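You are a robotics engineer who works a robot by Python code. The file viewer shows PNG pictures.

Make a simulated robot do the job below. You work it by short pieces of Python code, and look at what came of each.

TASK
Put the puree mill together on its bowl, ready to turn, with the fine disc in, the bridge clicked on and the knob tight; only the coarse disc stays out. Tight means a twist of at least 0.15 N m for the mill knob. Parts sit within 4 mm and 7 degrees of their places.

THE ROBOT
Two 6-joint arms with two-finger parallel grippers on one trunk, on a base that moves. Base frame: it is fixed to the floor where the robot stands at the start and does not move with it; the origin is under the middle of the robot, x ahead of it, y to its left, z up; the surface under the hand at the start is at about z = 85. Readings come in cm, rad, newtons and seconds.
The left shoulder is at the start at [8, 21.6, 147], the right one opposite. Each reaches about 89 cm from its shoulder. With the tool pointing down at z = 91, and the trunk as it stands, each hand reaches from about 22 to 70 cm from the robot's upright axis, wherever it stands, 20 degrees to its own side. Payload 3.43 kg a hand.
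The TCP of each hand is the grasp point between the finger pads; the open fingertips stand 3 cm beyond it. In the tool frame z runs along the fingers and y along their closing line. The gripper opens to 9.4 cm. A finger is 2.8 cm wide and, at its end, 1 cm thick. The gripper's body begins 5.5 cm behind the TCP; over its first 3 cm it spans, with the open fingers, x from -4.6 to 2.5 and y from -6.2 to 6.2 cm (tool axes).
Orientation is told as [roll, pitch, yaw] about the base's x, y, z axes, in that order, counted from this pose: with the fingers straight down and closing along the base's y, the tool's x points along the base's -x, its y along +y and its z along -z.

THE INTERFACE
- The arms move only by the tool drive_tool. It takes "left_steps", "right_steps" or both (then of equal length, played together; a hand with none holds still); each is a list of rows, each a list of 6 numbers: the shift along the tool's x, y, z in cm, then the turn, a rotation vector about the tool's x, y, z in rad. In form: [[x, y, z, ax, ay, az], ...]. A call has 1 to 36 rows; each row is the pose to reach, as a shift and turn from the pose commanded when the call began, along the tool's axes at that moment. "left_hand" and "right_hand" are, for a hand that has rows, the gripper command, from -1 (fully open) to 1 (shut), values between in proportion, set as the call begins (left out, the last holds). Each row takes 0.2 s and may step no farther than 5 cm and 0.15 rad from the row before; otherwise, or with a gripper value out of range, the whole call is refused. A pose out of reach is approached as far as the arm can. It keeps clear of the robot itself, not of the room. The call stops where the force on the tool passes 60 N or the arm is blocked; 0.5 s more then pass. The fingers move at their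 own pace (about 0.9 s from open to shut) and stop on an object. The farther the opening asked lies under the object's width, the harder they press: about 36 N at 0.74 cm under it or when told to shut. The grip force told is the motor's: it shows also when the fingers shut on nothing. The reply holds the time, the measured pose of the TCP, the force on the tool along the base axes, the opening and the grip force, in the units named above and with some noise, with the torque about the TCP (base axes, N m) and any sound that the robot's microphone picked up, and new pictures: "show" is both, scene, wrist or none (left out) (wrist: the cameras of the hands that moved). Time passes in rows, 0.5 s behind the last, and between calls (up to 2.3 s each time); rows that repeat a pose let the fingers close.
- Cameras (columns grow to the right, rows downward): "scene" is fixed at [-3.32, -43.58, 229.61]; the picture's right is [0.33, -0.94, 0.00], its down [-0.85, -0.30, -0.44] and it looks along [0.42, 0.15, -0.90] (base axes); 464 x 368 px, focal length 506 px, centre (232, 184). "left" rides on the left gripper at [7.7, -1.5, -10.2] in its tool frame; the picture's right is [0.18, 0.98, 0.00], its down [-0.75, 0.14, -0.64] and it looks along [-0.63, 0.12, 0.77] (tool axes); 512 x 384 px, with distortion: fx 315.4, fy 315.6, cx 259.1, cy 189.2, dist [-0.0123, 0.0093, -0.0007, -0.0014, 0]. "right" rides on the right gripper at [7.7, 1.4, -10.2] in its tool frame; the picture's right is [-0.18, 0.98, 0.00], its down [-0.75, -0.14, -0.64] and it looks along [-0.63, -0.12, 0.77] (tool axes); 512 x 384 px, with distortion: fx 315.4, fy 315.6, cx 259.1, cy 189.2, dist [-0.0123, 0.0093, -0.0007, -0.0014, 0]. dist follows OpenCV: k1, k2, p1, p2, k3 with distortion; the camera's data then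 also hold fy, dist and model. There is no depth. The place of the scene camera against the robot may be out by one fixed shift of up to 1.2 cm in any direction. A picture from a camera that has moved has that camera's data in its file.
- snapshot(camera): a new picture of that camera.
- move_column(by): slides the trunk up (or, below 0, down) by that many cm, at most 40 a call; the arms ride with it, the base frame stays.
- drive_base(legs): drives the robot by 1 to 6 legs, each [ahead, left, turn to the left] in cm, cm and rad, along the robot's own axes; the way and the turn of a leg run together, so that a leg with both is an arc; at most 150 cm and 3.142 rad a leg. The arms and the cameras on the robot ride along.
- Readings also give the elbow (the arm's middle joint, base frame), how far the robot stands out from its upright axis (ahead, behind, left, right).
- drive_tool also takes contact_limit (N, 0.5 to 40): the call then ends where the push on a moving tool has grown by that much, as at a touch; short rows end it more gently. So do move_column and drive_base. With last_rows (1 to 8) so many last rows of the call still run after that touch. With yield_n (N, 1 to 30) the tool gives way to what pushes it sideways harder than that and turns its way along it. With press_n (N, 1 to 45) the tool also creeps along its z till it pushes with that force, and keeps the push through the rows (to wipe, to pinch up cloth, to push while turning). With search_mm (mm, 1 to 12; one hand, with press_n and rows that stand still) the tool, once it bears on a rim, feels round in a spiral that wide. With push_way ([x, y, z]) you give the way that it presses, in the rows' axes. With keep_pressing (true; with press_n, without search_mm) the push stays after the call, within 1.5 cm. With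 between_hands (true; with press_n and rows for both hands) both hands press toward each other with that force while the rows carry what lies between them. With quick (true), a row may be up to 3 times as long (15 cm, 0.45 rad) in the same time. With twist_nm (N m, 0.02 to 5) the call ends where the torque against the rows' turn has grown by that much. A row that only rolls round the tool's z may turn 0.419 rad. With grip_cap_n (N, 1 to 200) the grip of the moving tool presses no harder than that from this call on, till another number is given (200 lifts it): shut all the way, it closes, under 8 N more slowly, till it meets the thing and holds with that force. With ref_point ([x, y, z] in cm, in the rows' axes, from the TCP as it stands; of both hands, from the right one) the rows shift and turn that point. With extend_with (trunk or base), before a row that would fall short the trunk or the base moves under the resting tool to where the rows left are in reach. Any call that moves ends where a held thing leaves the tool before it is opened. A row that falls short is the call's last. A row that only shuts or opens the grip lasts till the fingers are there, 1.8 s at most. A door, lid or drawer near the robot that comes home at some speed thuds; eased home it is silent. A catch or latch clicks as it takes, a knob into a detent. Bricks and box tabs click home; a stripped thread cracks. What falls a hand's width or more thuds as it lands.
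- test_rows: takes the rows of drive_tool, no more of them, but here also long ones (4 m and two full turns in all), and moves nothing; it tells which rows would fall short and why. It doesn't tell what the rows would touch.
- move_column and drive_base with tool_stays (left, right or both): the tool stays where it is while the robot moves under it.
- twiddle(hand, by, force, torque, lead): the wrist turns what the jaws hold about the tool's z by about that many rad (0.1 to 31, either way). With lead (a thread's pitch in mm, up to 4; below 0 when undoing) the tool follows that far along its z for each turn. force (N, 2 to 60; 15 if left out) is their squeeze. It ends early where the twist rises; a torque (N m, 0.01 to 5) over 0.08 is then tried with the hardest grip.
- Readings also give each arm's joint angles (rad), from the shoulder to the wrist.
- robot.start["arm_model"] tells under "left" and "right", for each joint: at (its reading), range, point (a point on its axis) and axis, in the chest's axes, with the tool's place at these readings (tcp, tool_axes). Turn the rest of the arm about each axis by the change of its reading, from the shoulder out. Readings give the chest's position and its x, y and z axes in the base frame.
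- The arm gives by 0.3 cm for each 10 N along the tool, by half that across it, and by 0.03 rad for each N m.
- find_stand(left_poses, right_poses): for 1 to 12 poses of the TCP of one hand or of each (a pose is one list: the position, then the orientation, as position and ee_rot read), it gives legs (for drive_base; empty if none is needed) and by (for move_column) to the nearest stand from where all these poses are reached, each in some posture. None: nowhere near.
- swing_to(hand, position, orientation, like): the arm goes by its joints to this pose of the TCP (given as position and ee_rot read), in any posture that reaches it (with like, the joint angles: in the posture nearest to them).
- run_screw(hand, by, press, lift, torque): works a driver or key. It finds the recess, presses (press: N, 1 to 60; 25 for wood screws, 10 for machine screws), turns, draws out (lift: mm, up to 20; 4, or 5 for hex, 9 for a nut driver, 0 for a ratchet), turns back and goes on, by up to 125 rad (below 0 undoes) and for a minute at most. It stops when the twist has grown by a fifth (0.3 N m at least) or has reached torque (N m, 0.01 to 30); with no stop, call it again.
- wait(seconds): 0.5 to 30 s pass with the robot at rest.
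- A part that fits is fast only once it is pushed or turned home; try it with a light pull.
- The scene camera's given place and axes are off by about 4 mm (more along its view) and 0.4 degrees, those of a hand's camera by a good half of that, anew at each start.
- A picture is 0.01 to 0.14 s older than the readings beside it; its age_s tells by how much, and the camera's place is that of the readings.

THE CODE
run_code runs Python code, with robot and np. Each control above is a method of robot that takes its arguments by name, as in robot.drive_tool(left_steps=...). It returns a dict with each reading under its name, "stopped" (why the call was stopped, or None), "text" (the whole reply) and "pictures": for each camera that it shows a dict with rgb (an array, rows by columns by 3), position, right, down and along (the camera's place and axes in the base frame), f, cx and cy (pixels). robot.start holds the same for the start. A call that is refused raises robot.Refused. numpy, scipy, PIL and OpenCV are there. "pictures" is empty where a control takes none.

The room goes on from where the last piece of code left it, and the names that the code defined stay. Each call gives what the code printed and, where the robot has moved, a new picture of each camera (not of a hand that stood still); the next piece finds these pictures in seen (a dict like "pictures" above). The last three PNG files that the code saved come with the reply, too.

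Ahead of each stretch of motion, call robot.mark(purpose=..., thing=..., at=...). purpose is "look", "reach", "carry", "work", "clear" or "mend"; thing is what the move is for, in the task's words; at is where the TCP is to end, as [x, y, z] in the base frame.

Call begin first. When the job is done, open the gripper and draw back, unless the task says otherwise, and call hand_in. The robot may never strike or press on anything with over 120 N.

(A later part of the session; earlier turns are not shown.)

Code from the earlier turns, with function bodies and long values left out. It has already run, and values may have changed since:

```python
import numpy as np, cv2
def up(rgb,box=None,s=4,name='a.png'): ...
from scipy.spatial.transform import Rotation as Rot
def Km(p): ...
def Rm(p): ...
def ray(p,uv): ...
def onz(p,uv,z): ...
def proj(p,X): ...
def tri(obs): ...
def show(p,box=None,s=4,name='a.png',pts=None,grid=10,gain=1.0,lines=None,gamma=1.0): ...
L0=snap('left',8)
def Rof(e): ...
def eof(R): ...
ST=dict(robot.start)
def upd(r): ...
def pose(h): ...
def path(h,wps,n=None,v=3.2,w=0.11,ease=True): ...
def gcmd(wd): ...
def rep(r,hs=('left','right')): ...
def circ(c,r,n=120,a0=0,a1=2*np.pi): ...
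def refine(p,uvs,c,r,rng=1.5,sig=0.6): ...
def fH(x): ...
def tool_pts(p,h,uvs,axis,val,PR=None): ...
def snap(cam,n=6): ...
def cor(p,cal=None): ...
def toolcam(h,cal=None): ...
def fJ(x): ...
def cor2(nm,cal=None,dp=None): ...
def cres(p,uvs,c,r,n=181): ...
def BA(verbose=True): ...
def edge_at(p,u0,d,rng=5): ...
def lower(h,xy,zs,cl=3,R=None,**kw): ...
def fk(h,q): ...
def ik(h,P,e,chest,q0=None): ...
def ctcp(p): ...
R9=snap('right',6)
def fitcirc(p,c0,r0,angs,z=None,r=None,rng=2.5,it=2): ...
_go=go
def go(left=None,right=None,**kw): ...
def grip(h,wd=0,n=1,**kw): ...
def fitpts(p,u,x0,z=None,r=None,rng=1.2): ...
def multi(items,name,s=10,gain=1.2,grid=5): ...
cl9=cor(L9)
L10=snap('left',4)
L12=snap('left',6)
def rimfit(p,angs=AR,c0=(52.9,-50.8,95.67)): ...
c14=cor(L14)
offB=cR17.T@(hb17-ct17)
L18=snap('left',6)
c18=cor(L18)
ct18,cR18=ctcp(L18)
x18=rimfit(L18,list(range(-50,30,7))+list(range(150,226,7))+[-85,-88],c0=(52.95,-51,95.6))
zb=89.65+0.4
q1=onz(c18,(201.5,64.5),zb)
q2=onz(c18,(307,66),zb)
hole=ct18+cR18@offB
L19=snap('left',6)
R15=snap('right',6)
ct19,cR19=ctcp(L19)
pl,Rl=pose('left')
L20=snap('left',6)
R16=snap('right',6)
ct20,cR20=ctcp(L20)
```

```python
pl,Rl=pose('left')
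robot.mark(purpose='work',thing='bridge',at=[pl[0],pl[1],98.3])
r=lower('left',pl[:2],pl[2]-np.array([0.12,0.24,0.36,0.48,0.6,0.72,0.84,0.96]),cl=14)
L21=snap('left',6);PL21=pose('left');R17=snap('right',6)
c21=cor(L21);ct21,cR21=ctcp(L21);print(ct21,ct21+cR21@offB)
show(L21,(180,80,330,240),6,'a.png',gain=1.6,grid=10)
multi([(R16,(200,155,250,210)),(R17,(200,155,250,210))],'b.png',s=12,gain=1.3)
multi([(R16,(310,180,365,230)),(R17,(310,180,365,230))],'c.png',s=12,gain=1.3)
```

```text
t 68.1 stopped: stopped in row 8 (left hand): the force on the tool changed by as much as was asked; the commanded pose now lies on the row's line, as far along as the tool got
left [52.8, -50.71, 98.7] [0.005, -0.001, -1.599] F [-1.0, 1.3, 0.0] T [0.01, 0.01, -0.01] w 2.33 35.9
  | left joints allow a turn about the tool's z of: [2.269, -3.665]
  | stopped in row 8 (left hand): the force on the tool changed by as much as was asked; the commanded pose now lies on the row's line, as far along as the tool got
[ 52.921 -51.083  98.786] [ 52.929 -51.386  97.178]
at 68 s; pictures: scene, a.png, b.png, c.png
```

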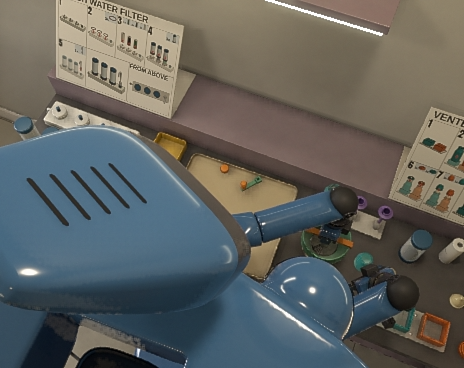

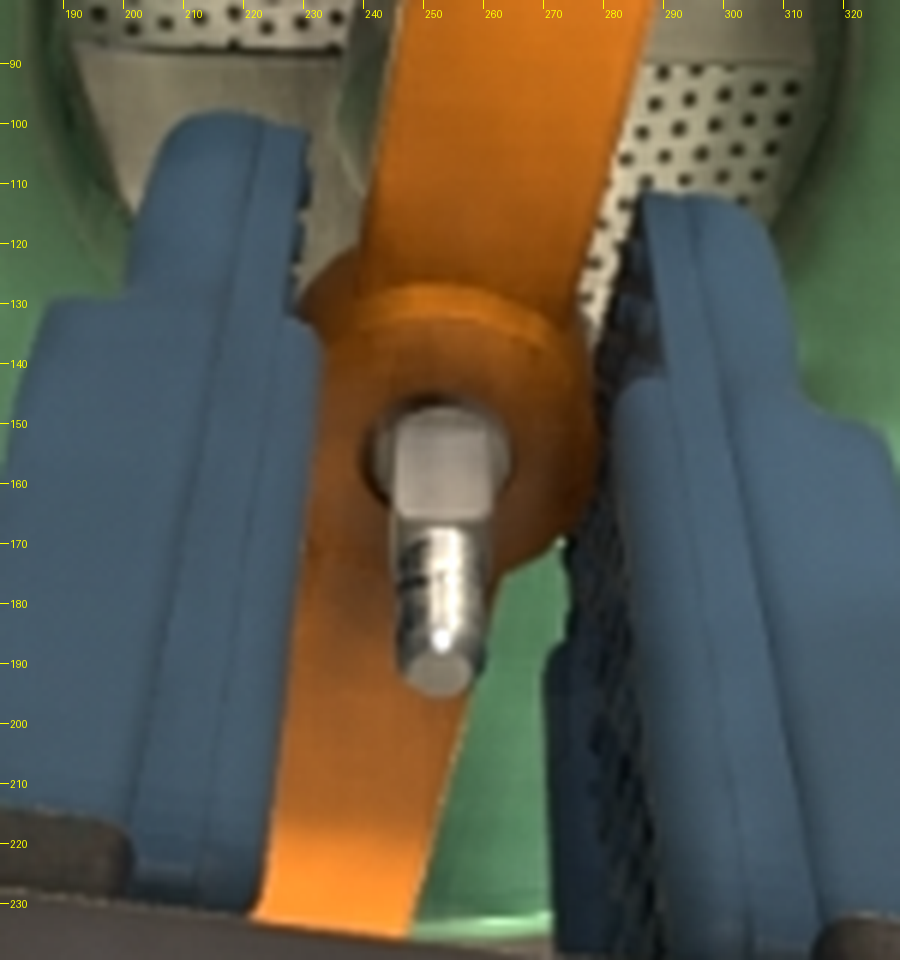

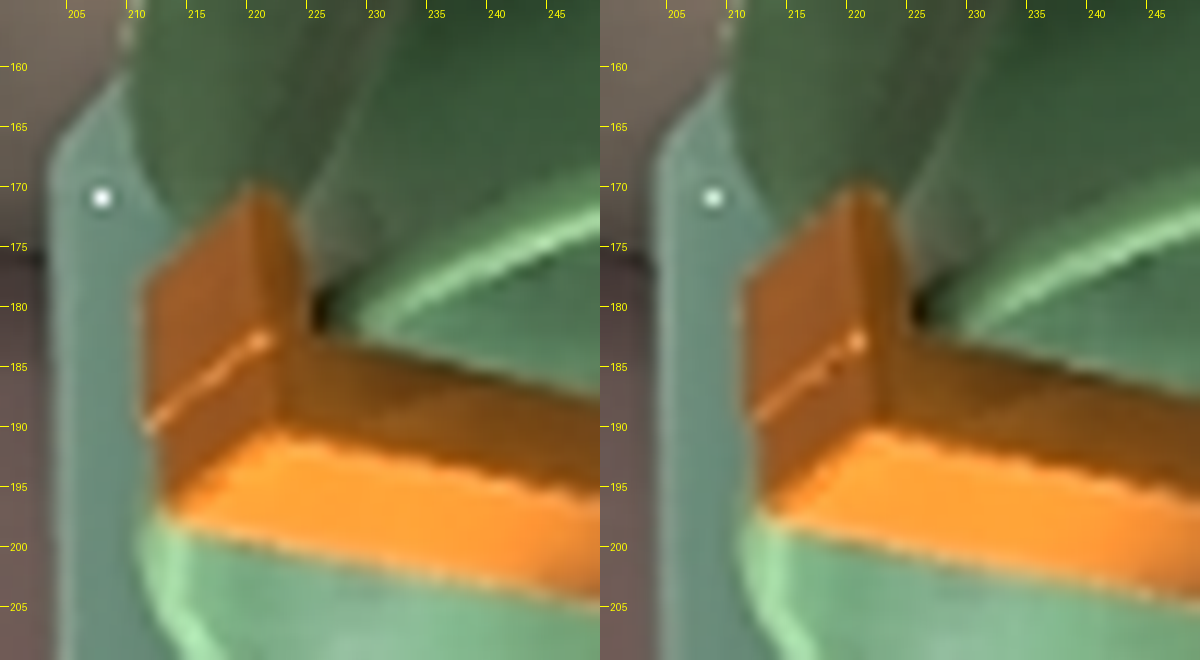

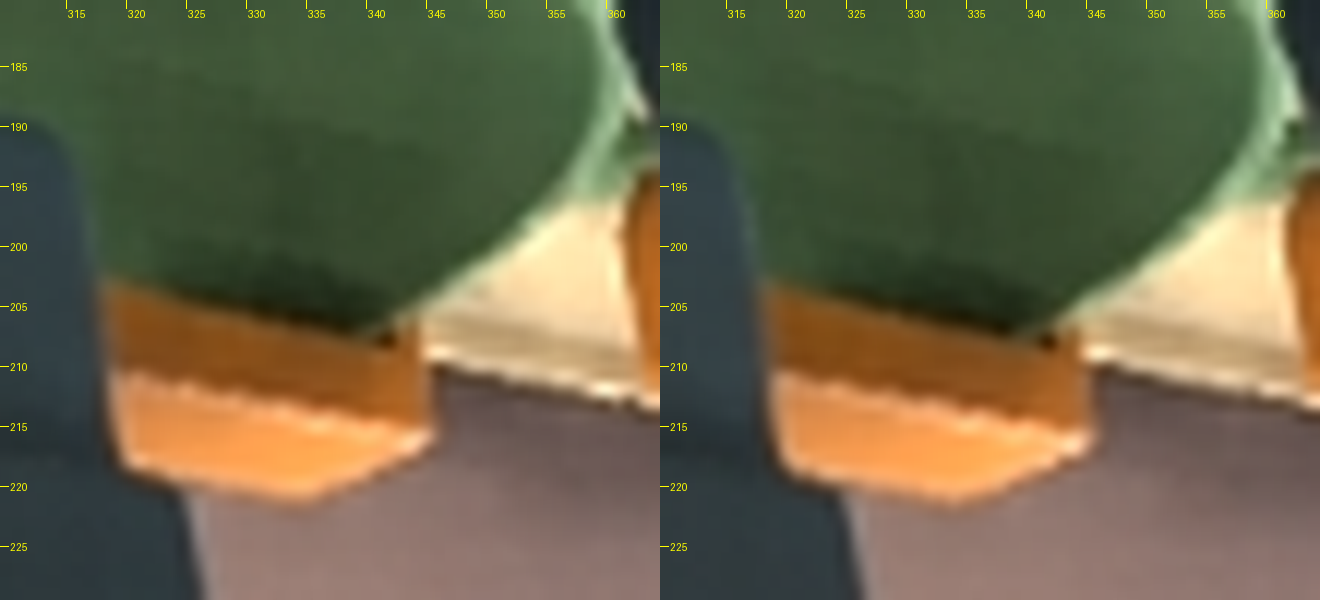

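```python
pl,Rl=pose('left'); zB=pl[2]
robot.mark(purpose='work',thing='bridge',at=[pl[0],pl[1],pl[2]+0.4])
r=lower('left',pl[:2],pl[2]+np.array([0.2,0.42,0.42]),cl=6)
R18=snap('right',6);L22=snap('left',4)
for nm,p in (('R17',R17),('R18',R18)):
    print(nm,'flange',edge_at(p,(290,116),(0,1),7),'rim',edge_at(p,(310,165),(0,1),6),'far rim',edge_at(p,(245,222),(0,1),6),'bar',edge_at(p,(235,203),(0,1),6),'bowl',edge_at(p,(280,73),(0,1),5))
multi([(R17,(195,60,370,240)),(R18,(195,60,370,240))],'a.png',s=4,gain=1.3,grid=10)
```

```text
t 69.1 stopped: None
left [52.69, -50.73, 99.16] [0.007, -0.002, -1.599] F [-0.4, 0.0, -2.0] T [0.01, 0.01, -0.02] w 2.33 35.6
  | left joints allow a turn about the tool's z of: [2.269, -3.665]
R17 flange 0.25 rim -0.35 far rim -1.75 bar -0.7 bowl 0.8
R18 flange 3.55 rim 3.7 far rim 2.75 bar -6.0 bowl 0.5
at 69 s; pictures: scene, left, a.png
```

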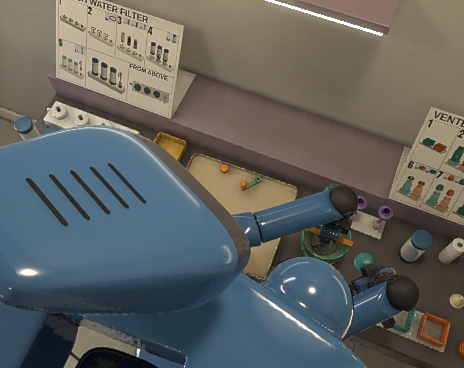

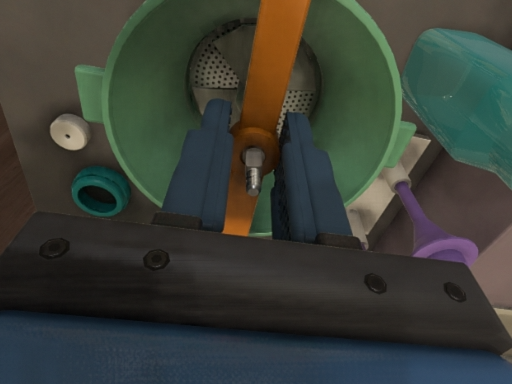

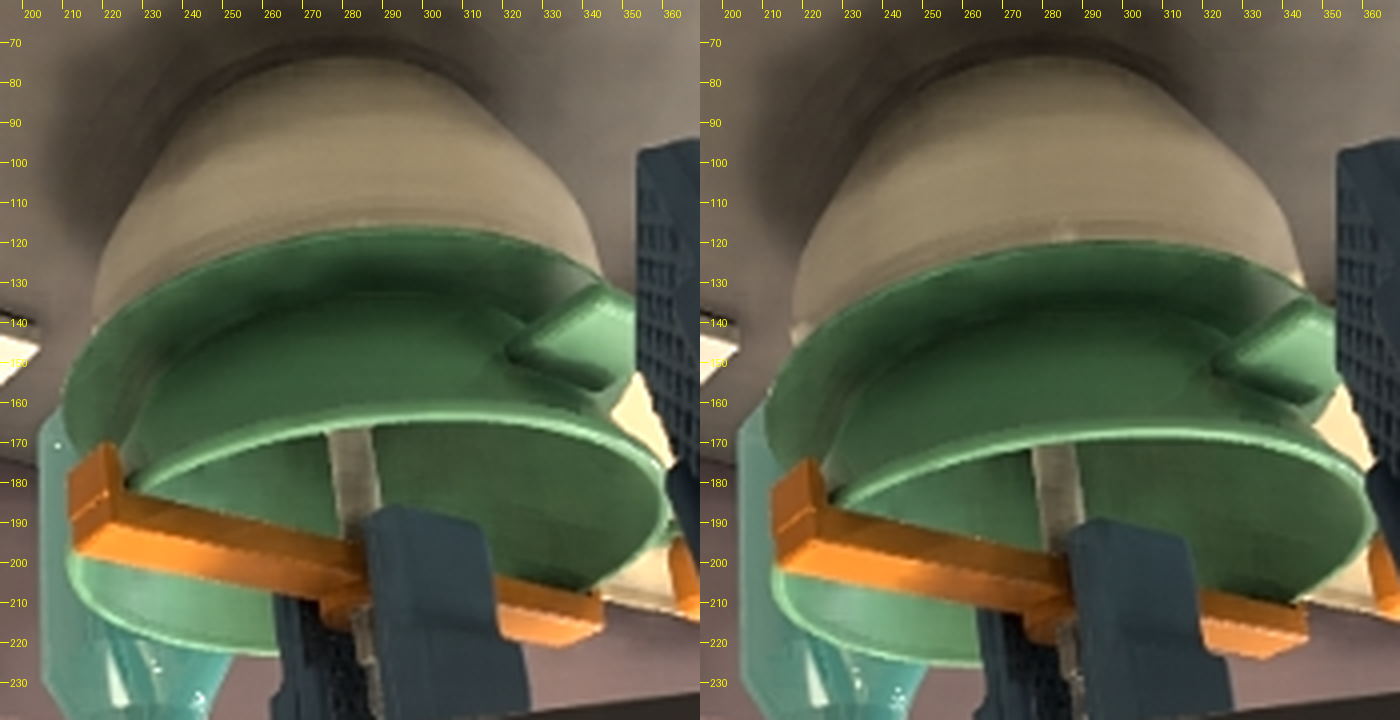

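```python
pl,Rl=pose('left')
robot.mark(purpose='work',thing='bridge',at=[pl[0],pl[1],zB])
r=lower('left',pl[:2],pl[2]-np.array([0.2,0.35,0.5,0.65,0.8]),cl=5)
R19=snap('right',6)
for nm,p in (('R9',R9),('R17',R17),('R19',R19)):
    print(nm,'flange',edge_at(p,(290,116),(0,1),7),edge_at(p,(212,160),(1,0),4),'rim',edge_at(p,(310,165),(0,1),6),'far rim',edge_at(p,(245,222),(0,1),6),'bowl',edge_at(p,(280,73),(0,1),5),edge_at(p,(219,130),(1,0),4),edge_at(p,(340,110),(1,0),5))
cl0=cor(L0)
print('handle top',tri([(cl9,(403.7,119.8)),(cl0,(89.2,89.4))]))
print('hole',tri([(cl9,(329.5,140.3)),(cl0,(74.3,109.5))]))
print('hub corners',[tri([(cl9,a),(cl0,b)]) for a,b in [((333.2,127),(71.4,98.5)),((342.3,139.7),(85.7,110.3)),((329.5,149.7),(77,119.3))]])
print('arm end',tri([(cl9,(391,82.3)),(cl0,(103.5,64.2))]))
show(L12,(420,190,512,255),13,'a.png',gain=1.3,grid=5)
show(L10,(335,110,475,205),9,'b.png',gain=1.3,grid=5)
```

```text
t 70.6 stopped: stopped in row 5 (left hand): the force on the tool changed by as much as was asked; the commanded pose now lies on the row's line, as far along as the tool got
left [52.86, -50.81, 98.86] [0.007, -0.002, -1.599] F [0.2, 1.0, 0.5] T [-0.02, 0.02, 0.02] w 2.33 36.3
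  | left joints allow a turn about the tool's z of: [2.269, -3.665]
  | stopped in row 5 (left hand): the force on the tool changed by as much as was asked; the commanded pose now lies on the row's line, as far along as the tool got
R9 flange -1.3 -0.45 rim -3.65 far rim -0.6 bowl -0.55 -0.0 0.5
R17 flange 0.25 -1.35 rim -0.35 far rim -1.75 bowl 0.8 -0.45 -1.5
R19 flange 0.3 -2.15 rim -0.35 far rim -1.65 bowl 1.2 -1.2 -2.45
handle top (array([ 63.988, -22.617,  89.446]), [array([-0.1,  0.5]), array([-0. , -0.3])])
hole (array([ 68.201, -26.011,  86.44 ]), [array([-0.1,  0.6]), array([ 0. , -0.5])])
hub corners [(array([ 66.957, -26.11 ,  86.394]), [array([-0.1,  0.4]), array([-0. , -0.3])]), (array([ 68.13 , -24.879,  86.225]), [array([-0.2,  1.3]), array([ 0., -1.])]), (array([ 69.094, -25.772,  86.686]), [array([-0.3,  2.2]), array([ 0.1, -1.7])])]
arm end (array([ 62.963, -22.649,  85.357]), [array([-0.1,  0.4]), array([-0. , -0.3])])
at 71 s; pictures: scene, left, a.png, b.png
```

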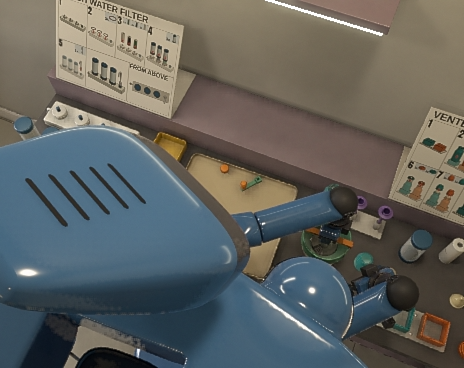

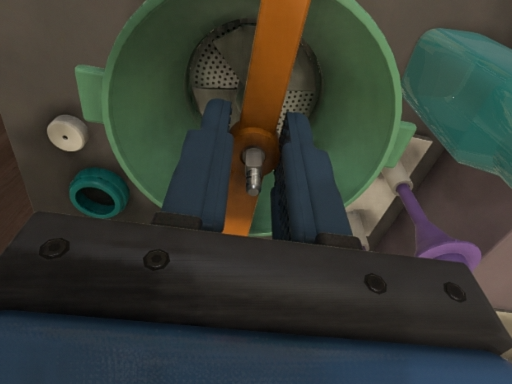

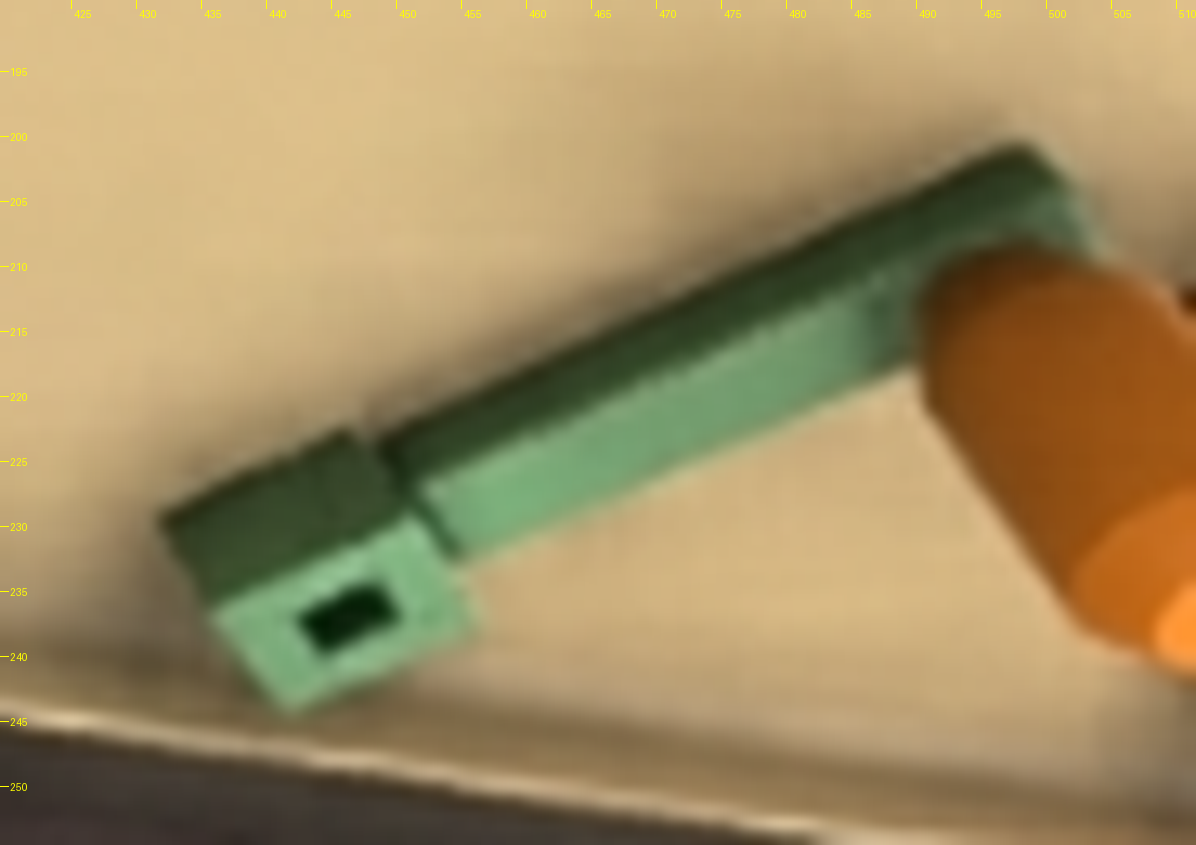

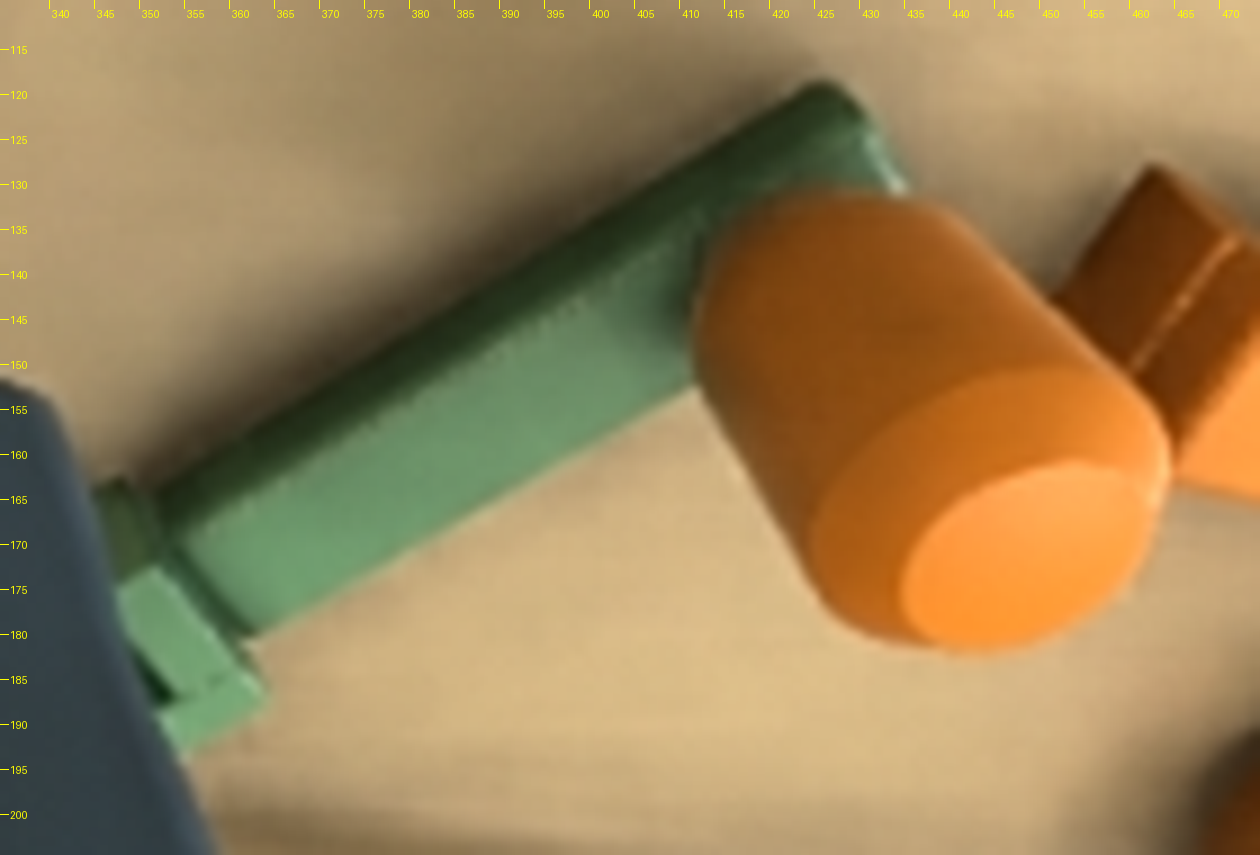

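```python
MC=np.array([52.95,-50.98]); ch=np.array(ST['chest position'])
def rpose(rad,az=np.radians(225),tau=np.radians(70),z0=100.8):
    z=z0+(rad-7.8)/np.tan(tau); return np.r_[MC+rad*np.array([np.cos(az),np.sin(az)]),z],[0,-tau,az-np.pi]
for az in (215,225,235):
    for rad in (15.5,7.8):
        P,e=rpose(rad,np.radians(az)); print(az,rad,P,ik('right',P,e,ch))
P,e=rpose(15.5);P2,e2=rpose(7.8)
_go(right=[(P,e)],test=True)
pl,Rl=pose('left')
WL=[([pl[0],pl[1],103.5],Rl),([58.5,-36,102],[0,0,-1.95]),([63.8,-23.3,96.5],[0,0,-2.24]),([64,-22.65,93.6],[0,0,-2.246])]
_go(left=WL,right=[(P,e)],test=True)
for P_,e_ in (([64,-22.65,89.4],[0,0,-2.246]),([47.5,-51.7,104.5],[0,0,-1.42]),([49,-54.8,101.3],[0,0,-0.785])): print(ik('left',P_,e_,ch)[:3])
```

```text
215 15.5 [ 40.253 -59.87  103.603] (array([ 1.25 , -0.286,  0.   ,  1.956,  1.235, -1.877, -1.575]), 0.0, 0.13, array([ 14.401, -40.577, 111.147]))
215 7.8 [ 46.561 -55.454 100.8  ] (array([ 0.941, -0.31 ,  0.   ,  1.887,  1.222, -1.555, -1.559]), 0.0, 0.45, array([ 12.059, -40.821, 111.319]))
225 15.5 [ 41.99  -61.94  103.603] (array([ 1.178, -0.128,  0.   ,  1.817,  1.241, -1.98 , -1.592]), 0.0, 0.03, array([ 16.133, -46.02 , 110.542]))
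225 7.8 [ 47.435 -56.495 100.8  ] (array([ 0.93 , -0.182,  0.   ,  1.779,  1.222, -1.716, -1.595]), 0.0, 0.29, array([ 14.766, -44.591, 110.645]))
235 15.5 [ 44.06  -63.677 103.603] (array([ 1.101,  0.022,  0.   ,  1.658,  1.233, -2.069, -1.636]), 0.0, -0.06, array([ 18.545, -50.941, 110.81 ]))
235 7.8 [ 48.476 -57.369 100.8  ] (array([ 0.897, -0.055,  0.   ,  1.655,  1.216, -1.85 , -1.642]), 0.0, 0.16, array([ 17.561, -48.246, 110.569]))
9 rows: every row is in reach
15 rows: every row is in reach
(array([-0.378,  0.473,  0.   ,  1.009, -0.   , -1.483, -1.868]), 0.0, 0.52)
(array([-0.996,  0.668,  0.   ,  1.149,  0.   , -1.818, -0.423]), 0.0, 0.19)
(array([-1.003,  0.802,  0.   ,  0.803,  0.   , -1.605,  0.219]), 0.0, 0.4)
at 71 s; pictures: scene
```

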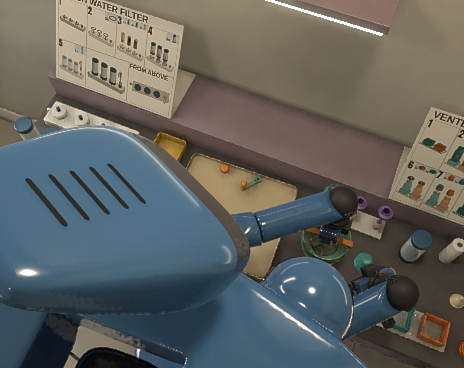

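```python
AZ=np.radians(222)
P,e=rpose(15.3,AZ);P2,e2=rpose(7.8,AZ)
_go(right=[(P,e),(P2,e2)],test=True)
robot.mark(purpose='clear',thing='bridge',at=[pl[0],pl[1],103.5])
r=go(left=[([pl[0],pl[1],103.5],Rl)],lw=3.8,hold=2,v=2.8)
robot.mark(purpose='reach',thing='crank',at=[64,-22.65,93.6])
r=go(left=[([58.5,-36,102.5],[0,0,-1.95]),([63.8,-23.3,97],[0,0,-2.24]),([64,-22.65,93.6],[0,0,-2.246])],right=[(P,e)],v=3.4)
L23=snap('left',6);PL23=pose('left');R20=snap('right',6)
show(L23,(170,20,420,220),5,'a.png',gain=1.3)
show(R20,(130,0,400,160),5,'b.png',gain=1.2)
print(ctcp(L23)[0])
```

```text
12 rows: every row is in reach
t 72.3 stopped: None
left [52.86, -50.8, 103.3] [0.007, -0.002, -1.599] F [0.2, 0.0, -0.1] T [-0.03, 0.0, 0.0] w 3.82 0.0
  | left joints allow a turn about the tool's z of: [2.269, -3.665]
t 75.3 stopped: None
left [63.97, -22.76, 93.65] [-0.008, -0.006, -2.248] F [0.1, 0.0, 0.1] T [0.01, -0.01, 0.01] w 3.82 0.1
right [41.59, -61.28, 103.53] [-0.009, -1.222, 0.744] F [0.4, 0.2, 0.3] T [0.01, 0.02, -0.03] w 9.38 0.0
  | left joints allow a turn about the tool's z of: [1.047, -4.887]
  | right joints allow a turn about the tool's z of: [4.538, -1.396]
[ 63.914 -23.046  93.573]
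at 75 s; pictures: scene, right, left, a.png, b.png
```

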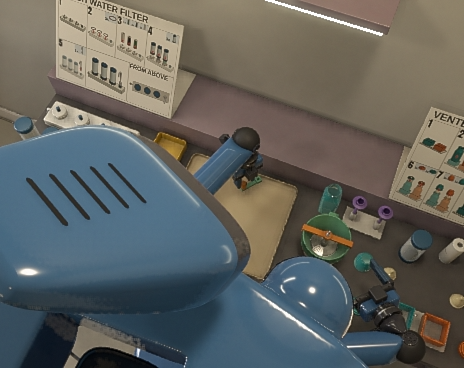

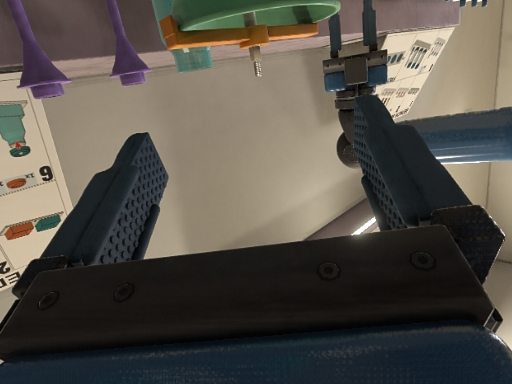

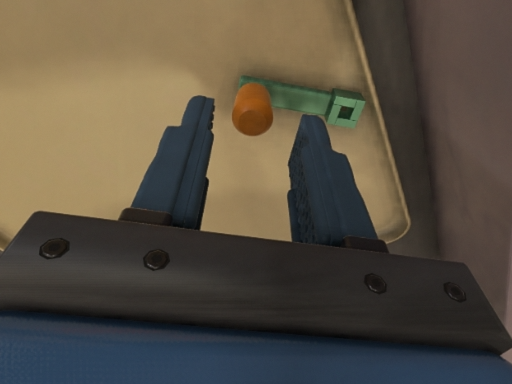

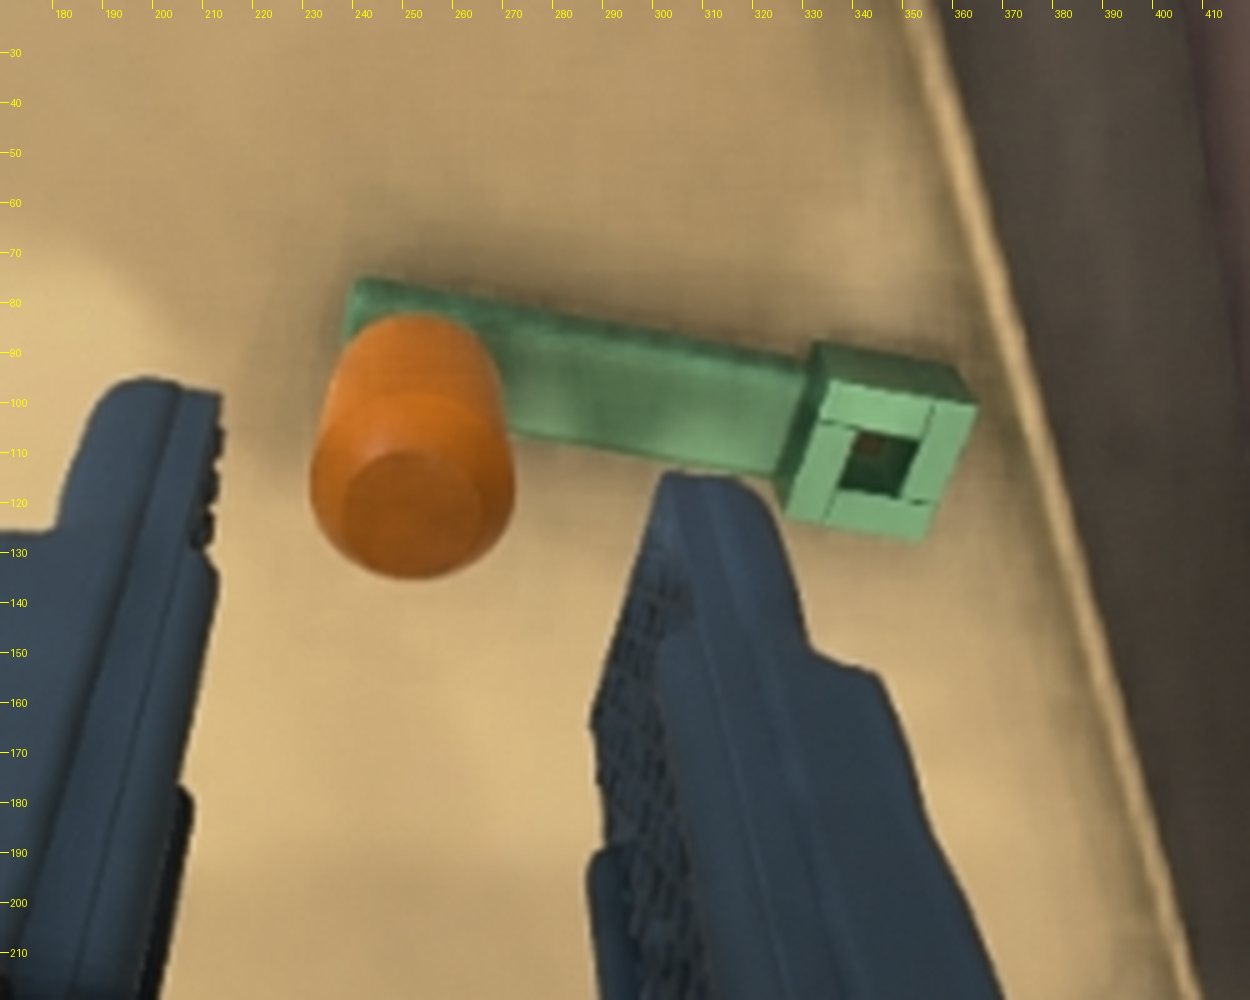

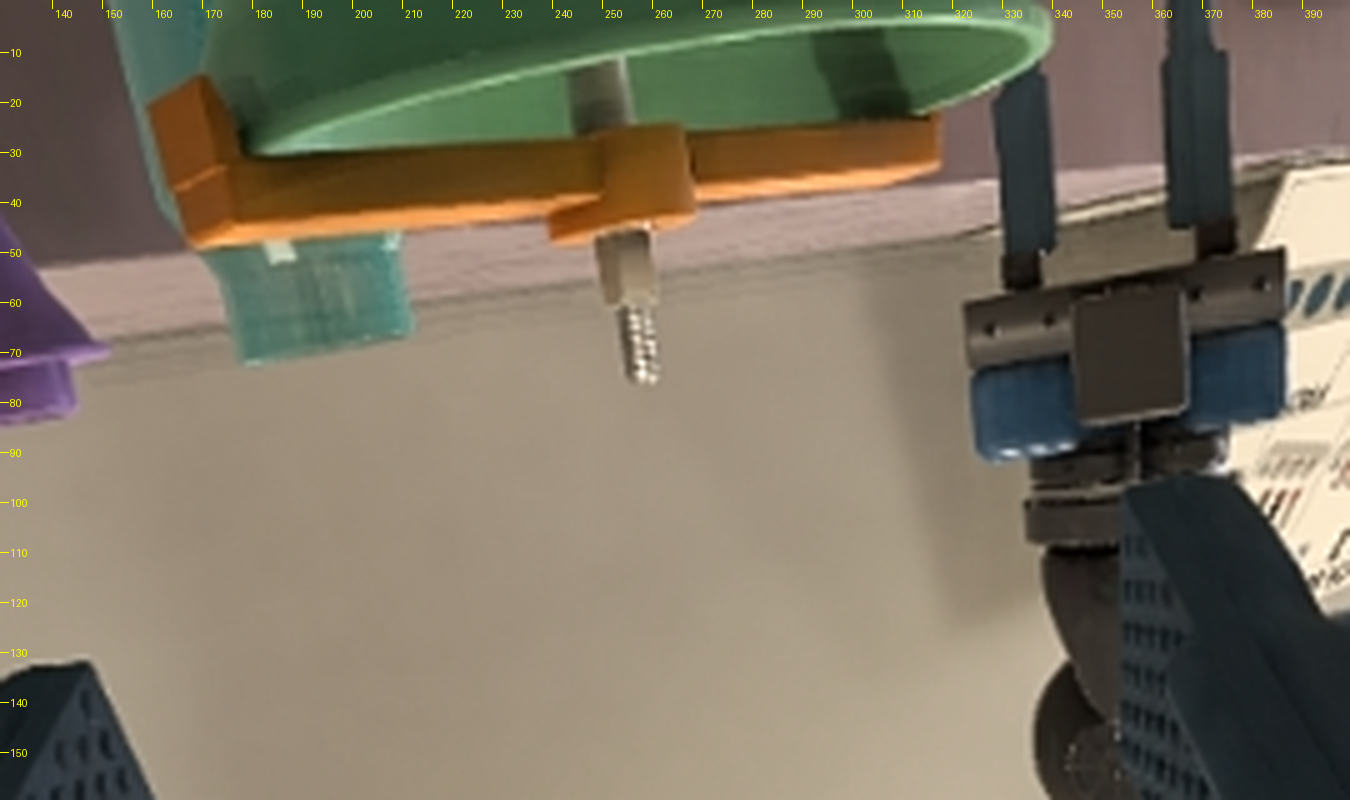

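```python
c23=cor(L23);ct,cR=ctcp(L23)
hd=onz(c23,(252,122),89.4);print('handle',hd,ct)
HC=[onz(c23,u,86.35) for u in [(334.3,95.3),(365.2,100),(354.6,127.8),(326.3,123.3)]];HO=[onz(c23,u,86.35) for u in [(340,105),(353.7,107),(349.2,119.3),(336.2,117.3)]]
print(np.array(HC),np.array(HO),np.mean(HC,0),np.mean(HO,0))
d=np.mean(HO,0)-hd;print(np.linalg.norm(d[:2]),np.degrees(np.arctan2(d[1],d[0])))
pl,Rl=pose('left'); tgt=pl+np.r_[hd[:2],89.4]-ct
robot.mark(purpose='reach',thing='crank',at=tgt.tolist())
r=go(left=[(tgt,[-0.002,-0.002,-2.246])],v=1.2)
L24=snap('left',3)
if np.linalg.norm(r['left_contact_force'])<3: r=grip('left')
L25=snap('left',6);PL25=pose('left')
show(L24,(190,70,420,230),4,'a.png',gain=1.3)
show(L25,(190,70,420,230),6,'b.png',gain=1.3)
print(ctcp(L25)[0],eof(ctcp(L25)[1]))
```

```text
handle [ 63.77  -23.049  89.4  ] [ 63.914 -23.046  93.573]
[[ 67.832 -25.166  86.35 ]
 [ 69.296 -26.26   86.35 ]
 [ 68.224 -27.711  86.35 ]
 [ 66.812 -26.618  86.35 ]] [[ 67.925 -25.878  86.35 ]
 [ 68.586 -26.369  86.35 ]
 [ 68.111 -27.007  86.35 ]
 [ 67.47  -26.519  86.35 ]] [ 68.041 -26.439  86.35 ] [ 68.023 -26.443  86.35 ]
5.441402412036637 -38.59710112181344
t 76.7 stopped: None
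left [63.86, -22.71, 89.59] [0.0, 0.002, -2.249] F [0.0, 0.3, -0.5] T [0.0, 0.0, -0.01] w 3.82 0.0
  | left joints allow a turn about the tool's z of: [1.047, -4.887]
t 77.4 stopped: None
left [63.88, -22.72, 89.55] [0.0, 0.002, -2.249] F [0.4, 0.8, -0.3] T [0.04, 0.0, 0.0] w 1.97 35.9
  | left joints allow a turn about the tool's z of: [1.047, -4.887]
[ 63.919 -23.038  89.366] [-0.004  0.002 -2.249]
at 77 s; pictures: scene, left, a.png, b.png
```

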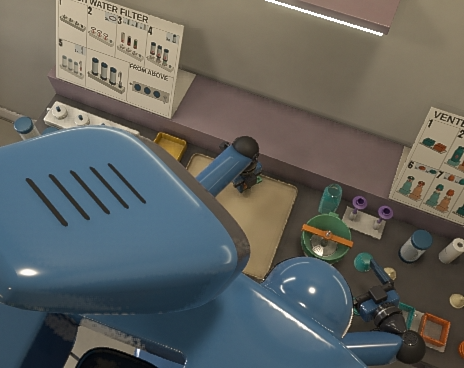

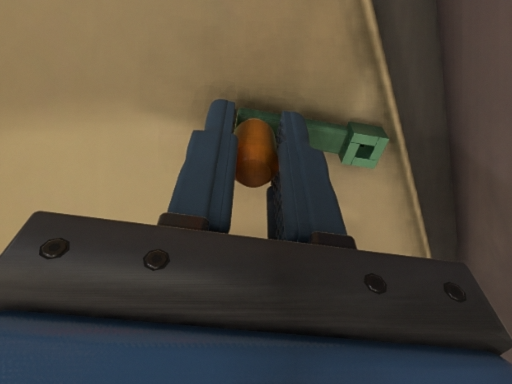

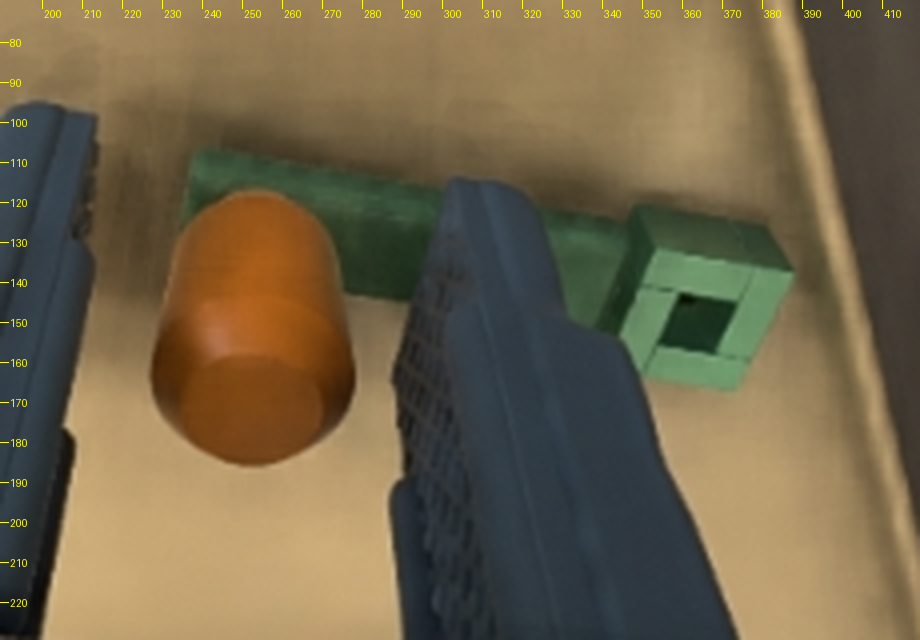

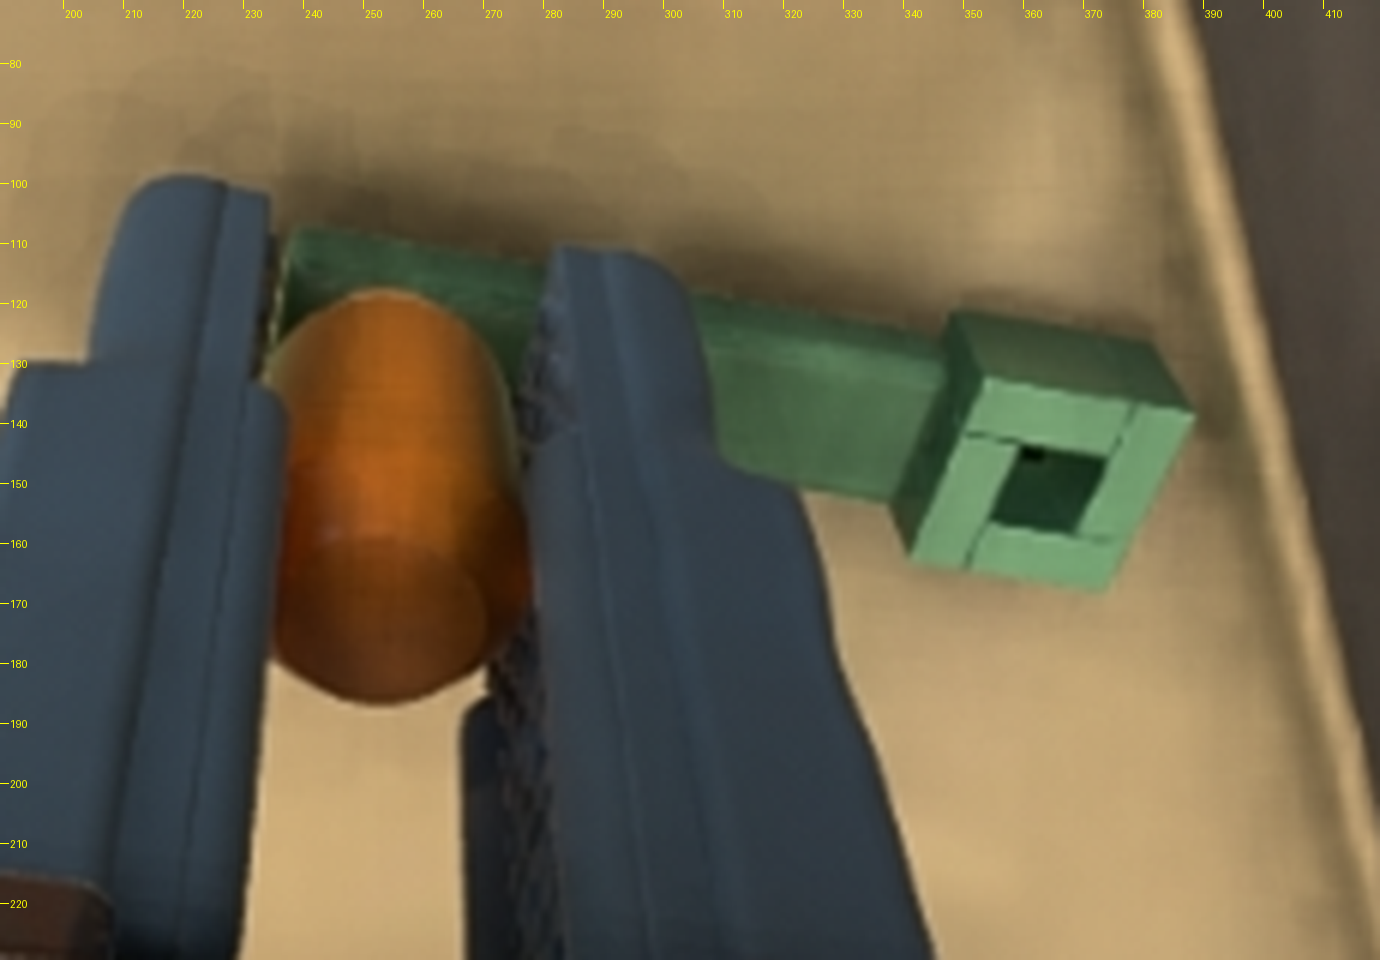

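```python
c25=cor(L25);ct25,cR25=ctcp(L25)
UC=[(353.7,132.3),(388.8,138),(373.8,168.2),(341,163)];UO=[(359,143.6),(374,145.7),(368.7,158.3),(354,156.3)]
HC=np.array([onz(c25,u,86.35) for u in UC]);HO=np.array([onz(c25,u,86.35) for u in UO])
offC=cR25.T@((HC.mean(0)+HO.mean(0))/2-ct25);d=(HC[1]-HC[0])+(HC[2]-HC[3]);d2=(HC[0]-HC[3])+(HC[1]-HC[2])
azC=np.degrees(np.arctan2(d[1],d[0]));print(offC,azC,np.degrees(np.arctan2(d2[1],d2[0]))-90)
q1=onz(c21,(193,87.6),90.1);q2=onz(c21,(314,90),90.1);azS=np.degrees(np.arctan2(*(q2-q1)[1::-1]));print('vanes',azS)
sq=[onz(c21,u,97.25) for u in [(245.3,149.8),(261,150.2)]];print('square edge',np.degrees(np.arctan2(*(sq[1]-sq[0])[1::-1])),np.linalg.norm(sq[1]-sq[0]))
pl,Rl=pose('left'); dyaw=np.radians(8.4-(-38.0)); Rt=Rot.from_rotvec([0,0,dyaw]).as_matrix()@Rl
tgt=np.array([52.82,-51.02,0])-Rt@offC; tgt[2]=104.2;print(tgt,eof(Rt))
Rm1=Rot.from_rotvec([0,0,dyaw*0.6]).as_matrix()@Rl
robot.mark(purpose='carry',thing='crank',at=tgt.tolist())
r=go(left=[(pl+[-0.6,-0.3,4.5],Rl),([55,-35,103.5],Rm1),(tgt+[0.6,3,1.2],Rt),(tgt,Rt)],v=3.2)
L26=snap('left',6);PL26=pose('left');R21=snap('right',6)
show(L26,(290,70,420,200),9,'a.png',gain=1.3,grid=5)
show(R21,(210,10,350,130),9,'b.png',gain=1.2,grid=5)
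print(ctcp(L26)[0],eof(ctcp(L26)[1]))
```

```text
[0.015 5.424 2.996] -38.46627699899189 -38.010398926943715
vanes 7.792223525127504
square edge 7.16205421284058 0.669040316493113
[ 47.445 -51.752 104.2  ] [-0.     0.002 -1.439]
t 81.2 stopped: None
left [47.68, -51.87, 104.11] [0.001, 0.001, -1.439] F [-0.6, 0.2, 0.0] T [0.01, 0.0, 0.0] w 1.97 36.0
  | left joints allow a turn about the tool's z of: [2.443, -3.316]
[ 47.821 -52.148 104.183] [-0.002 -0.001 -1.439]
at 81 s; pictures: scene, left, a.png, b.png
```

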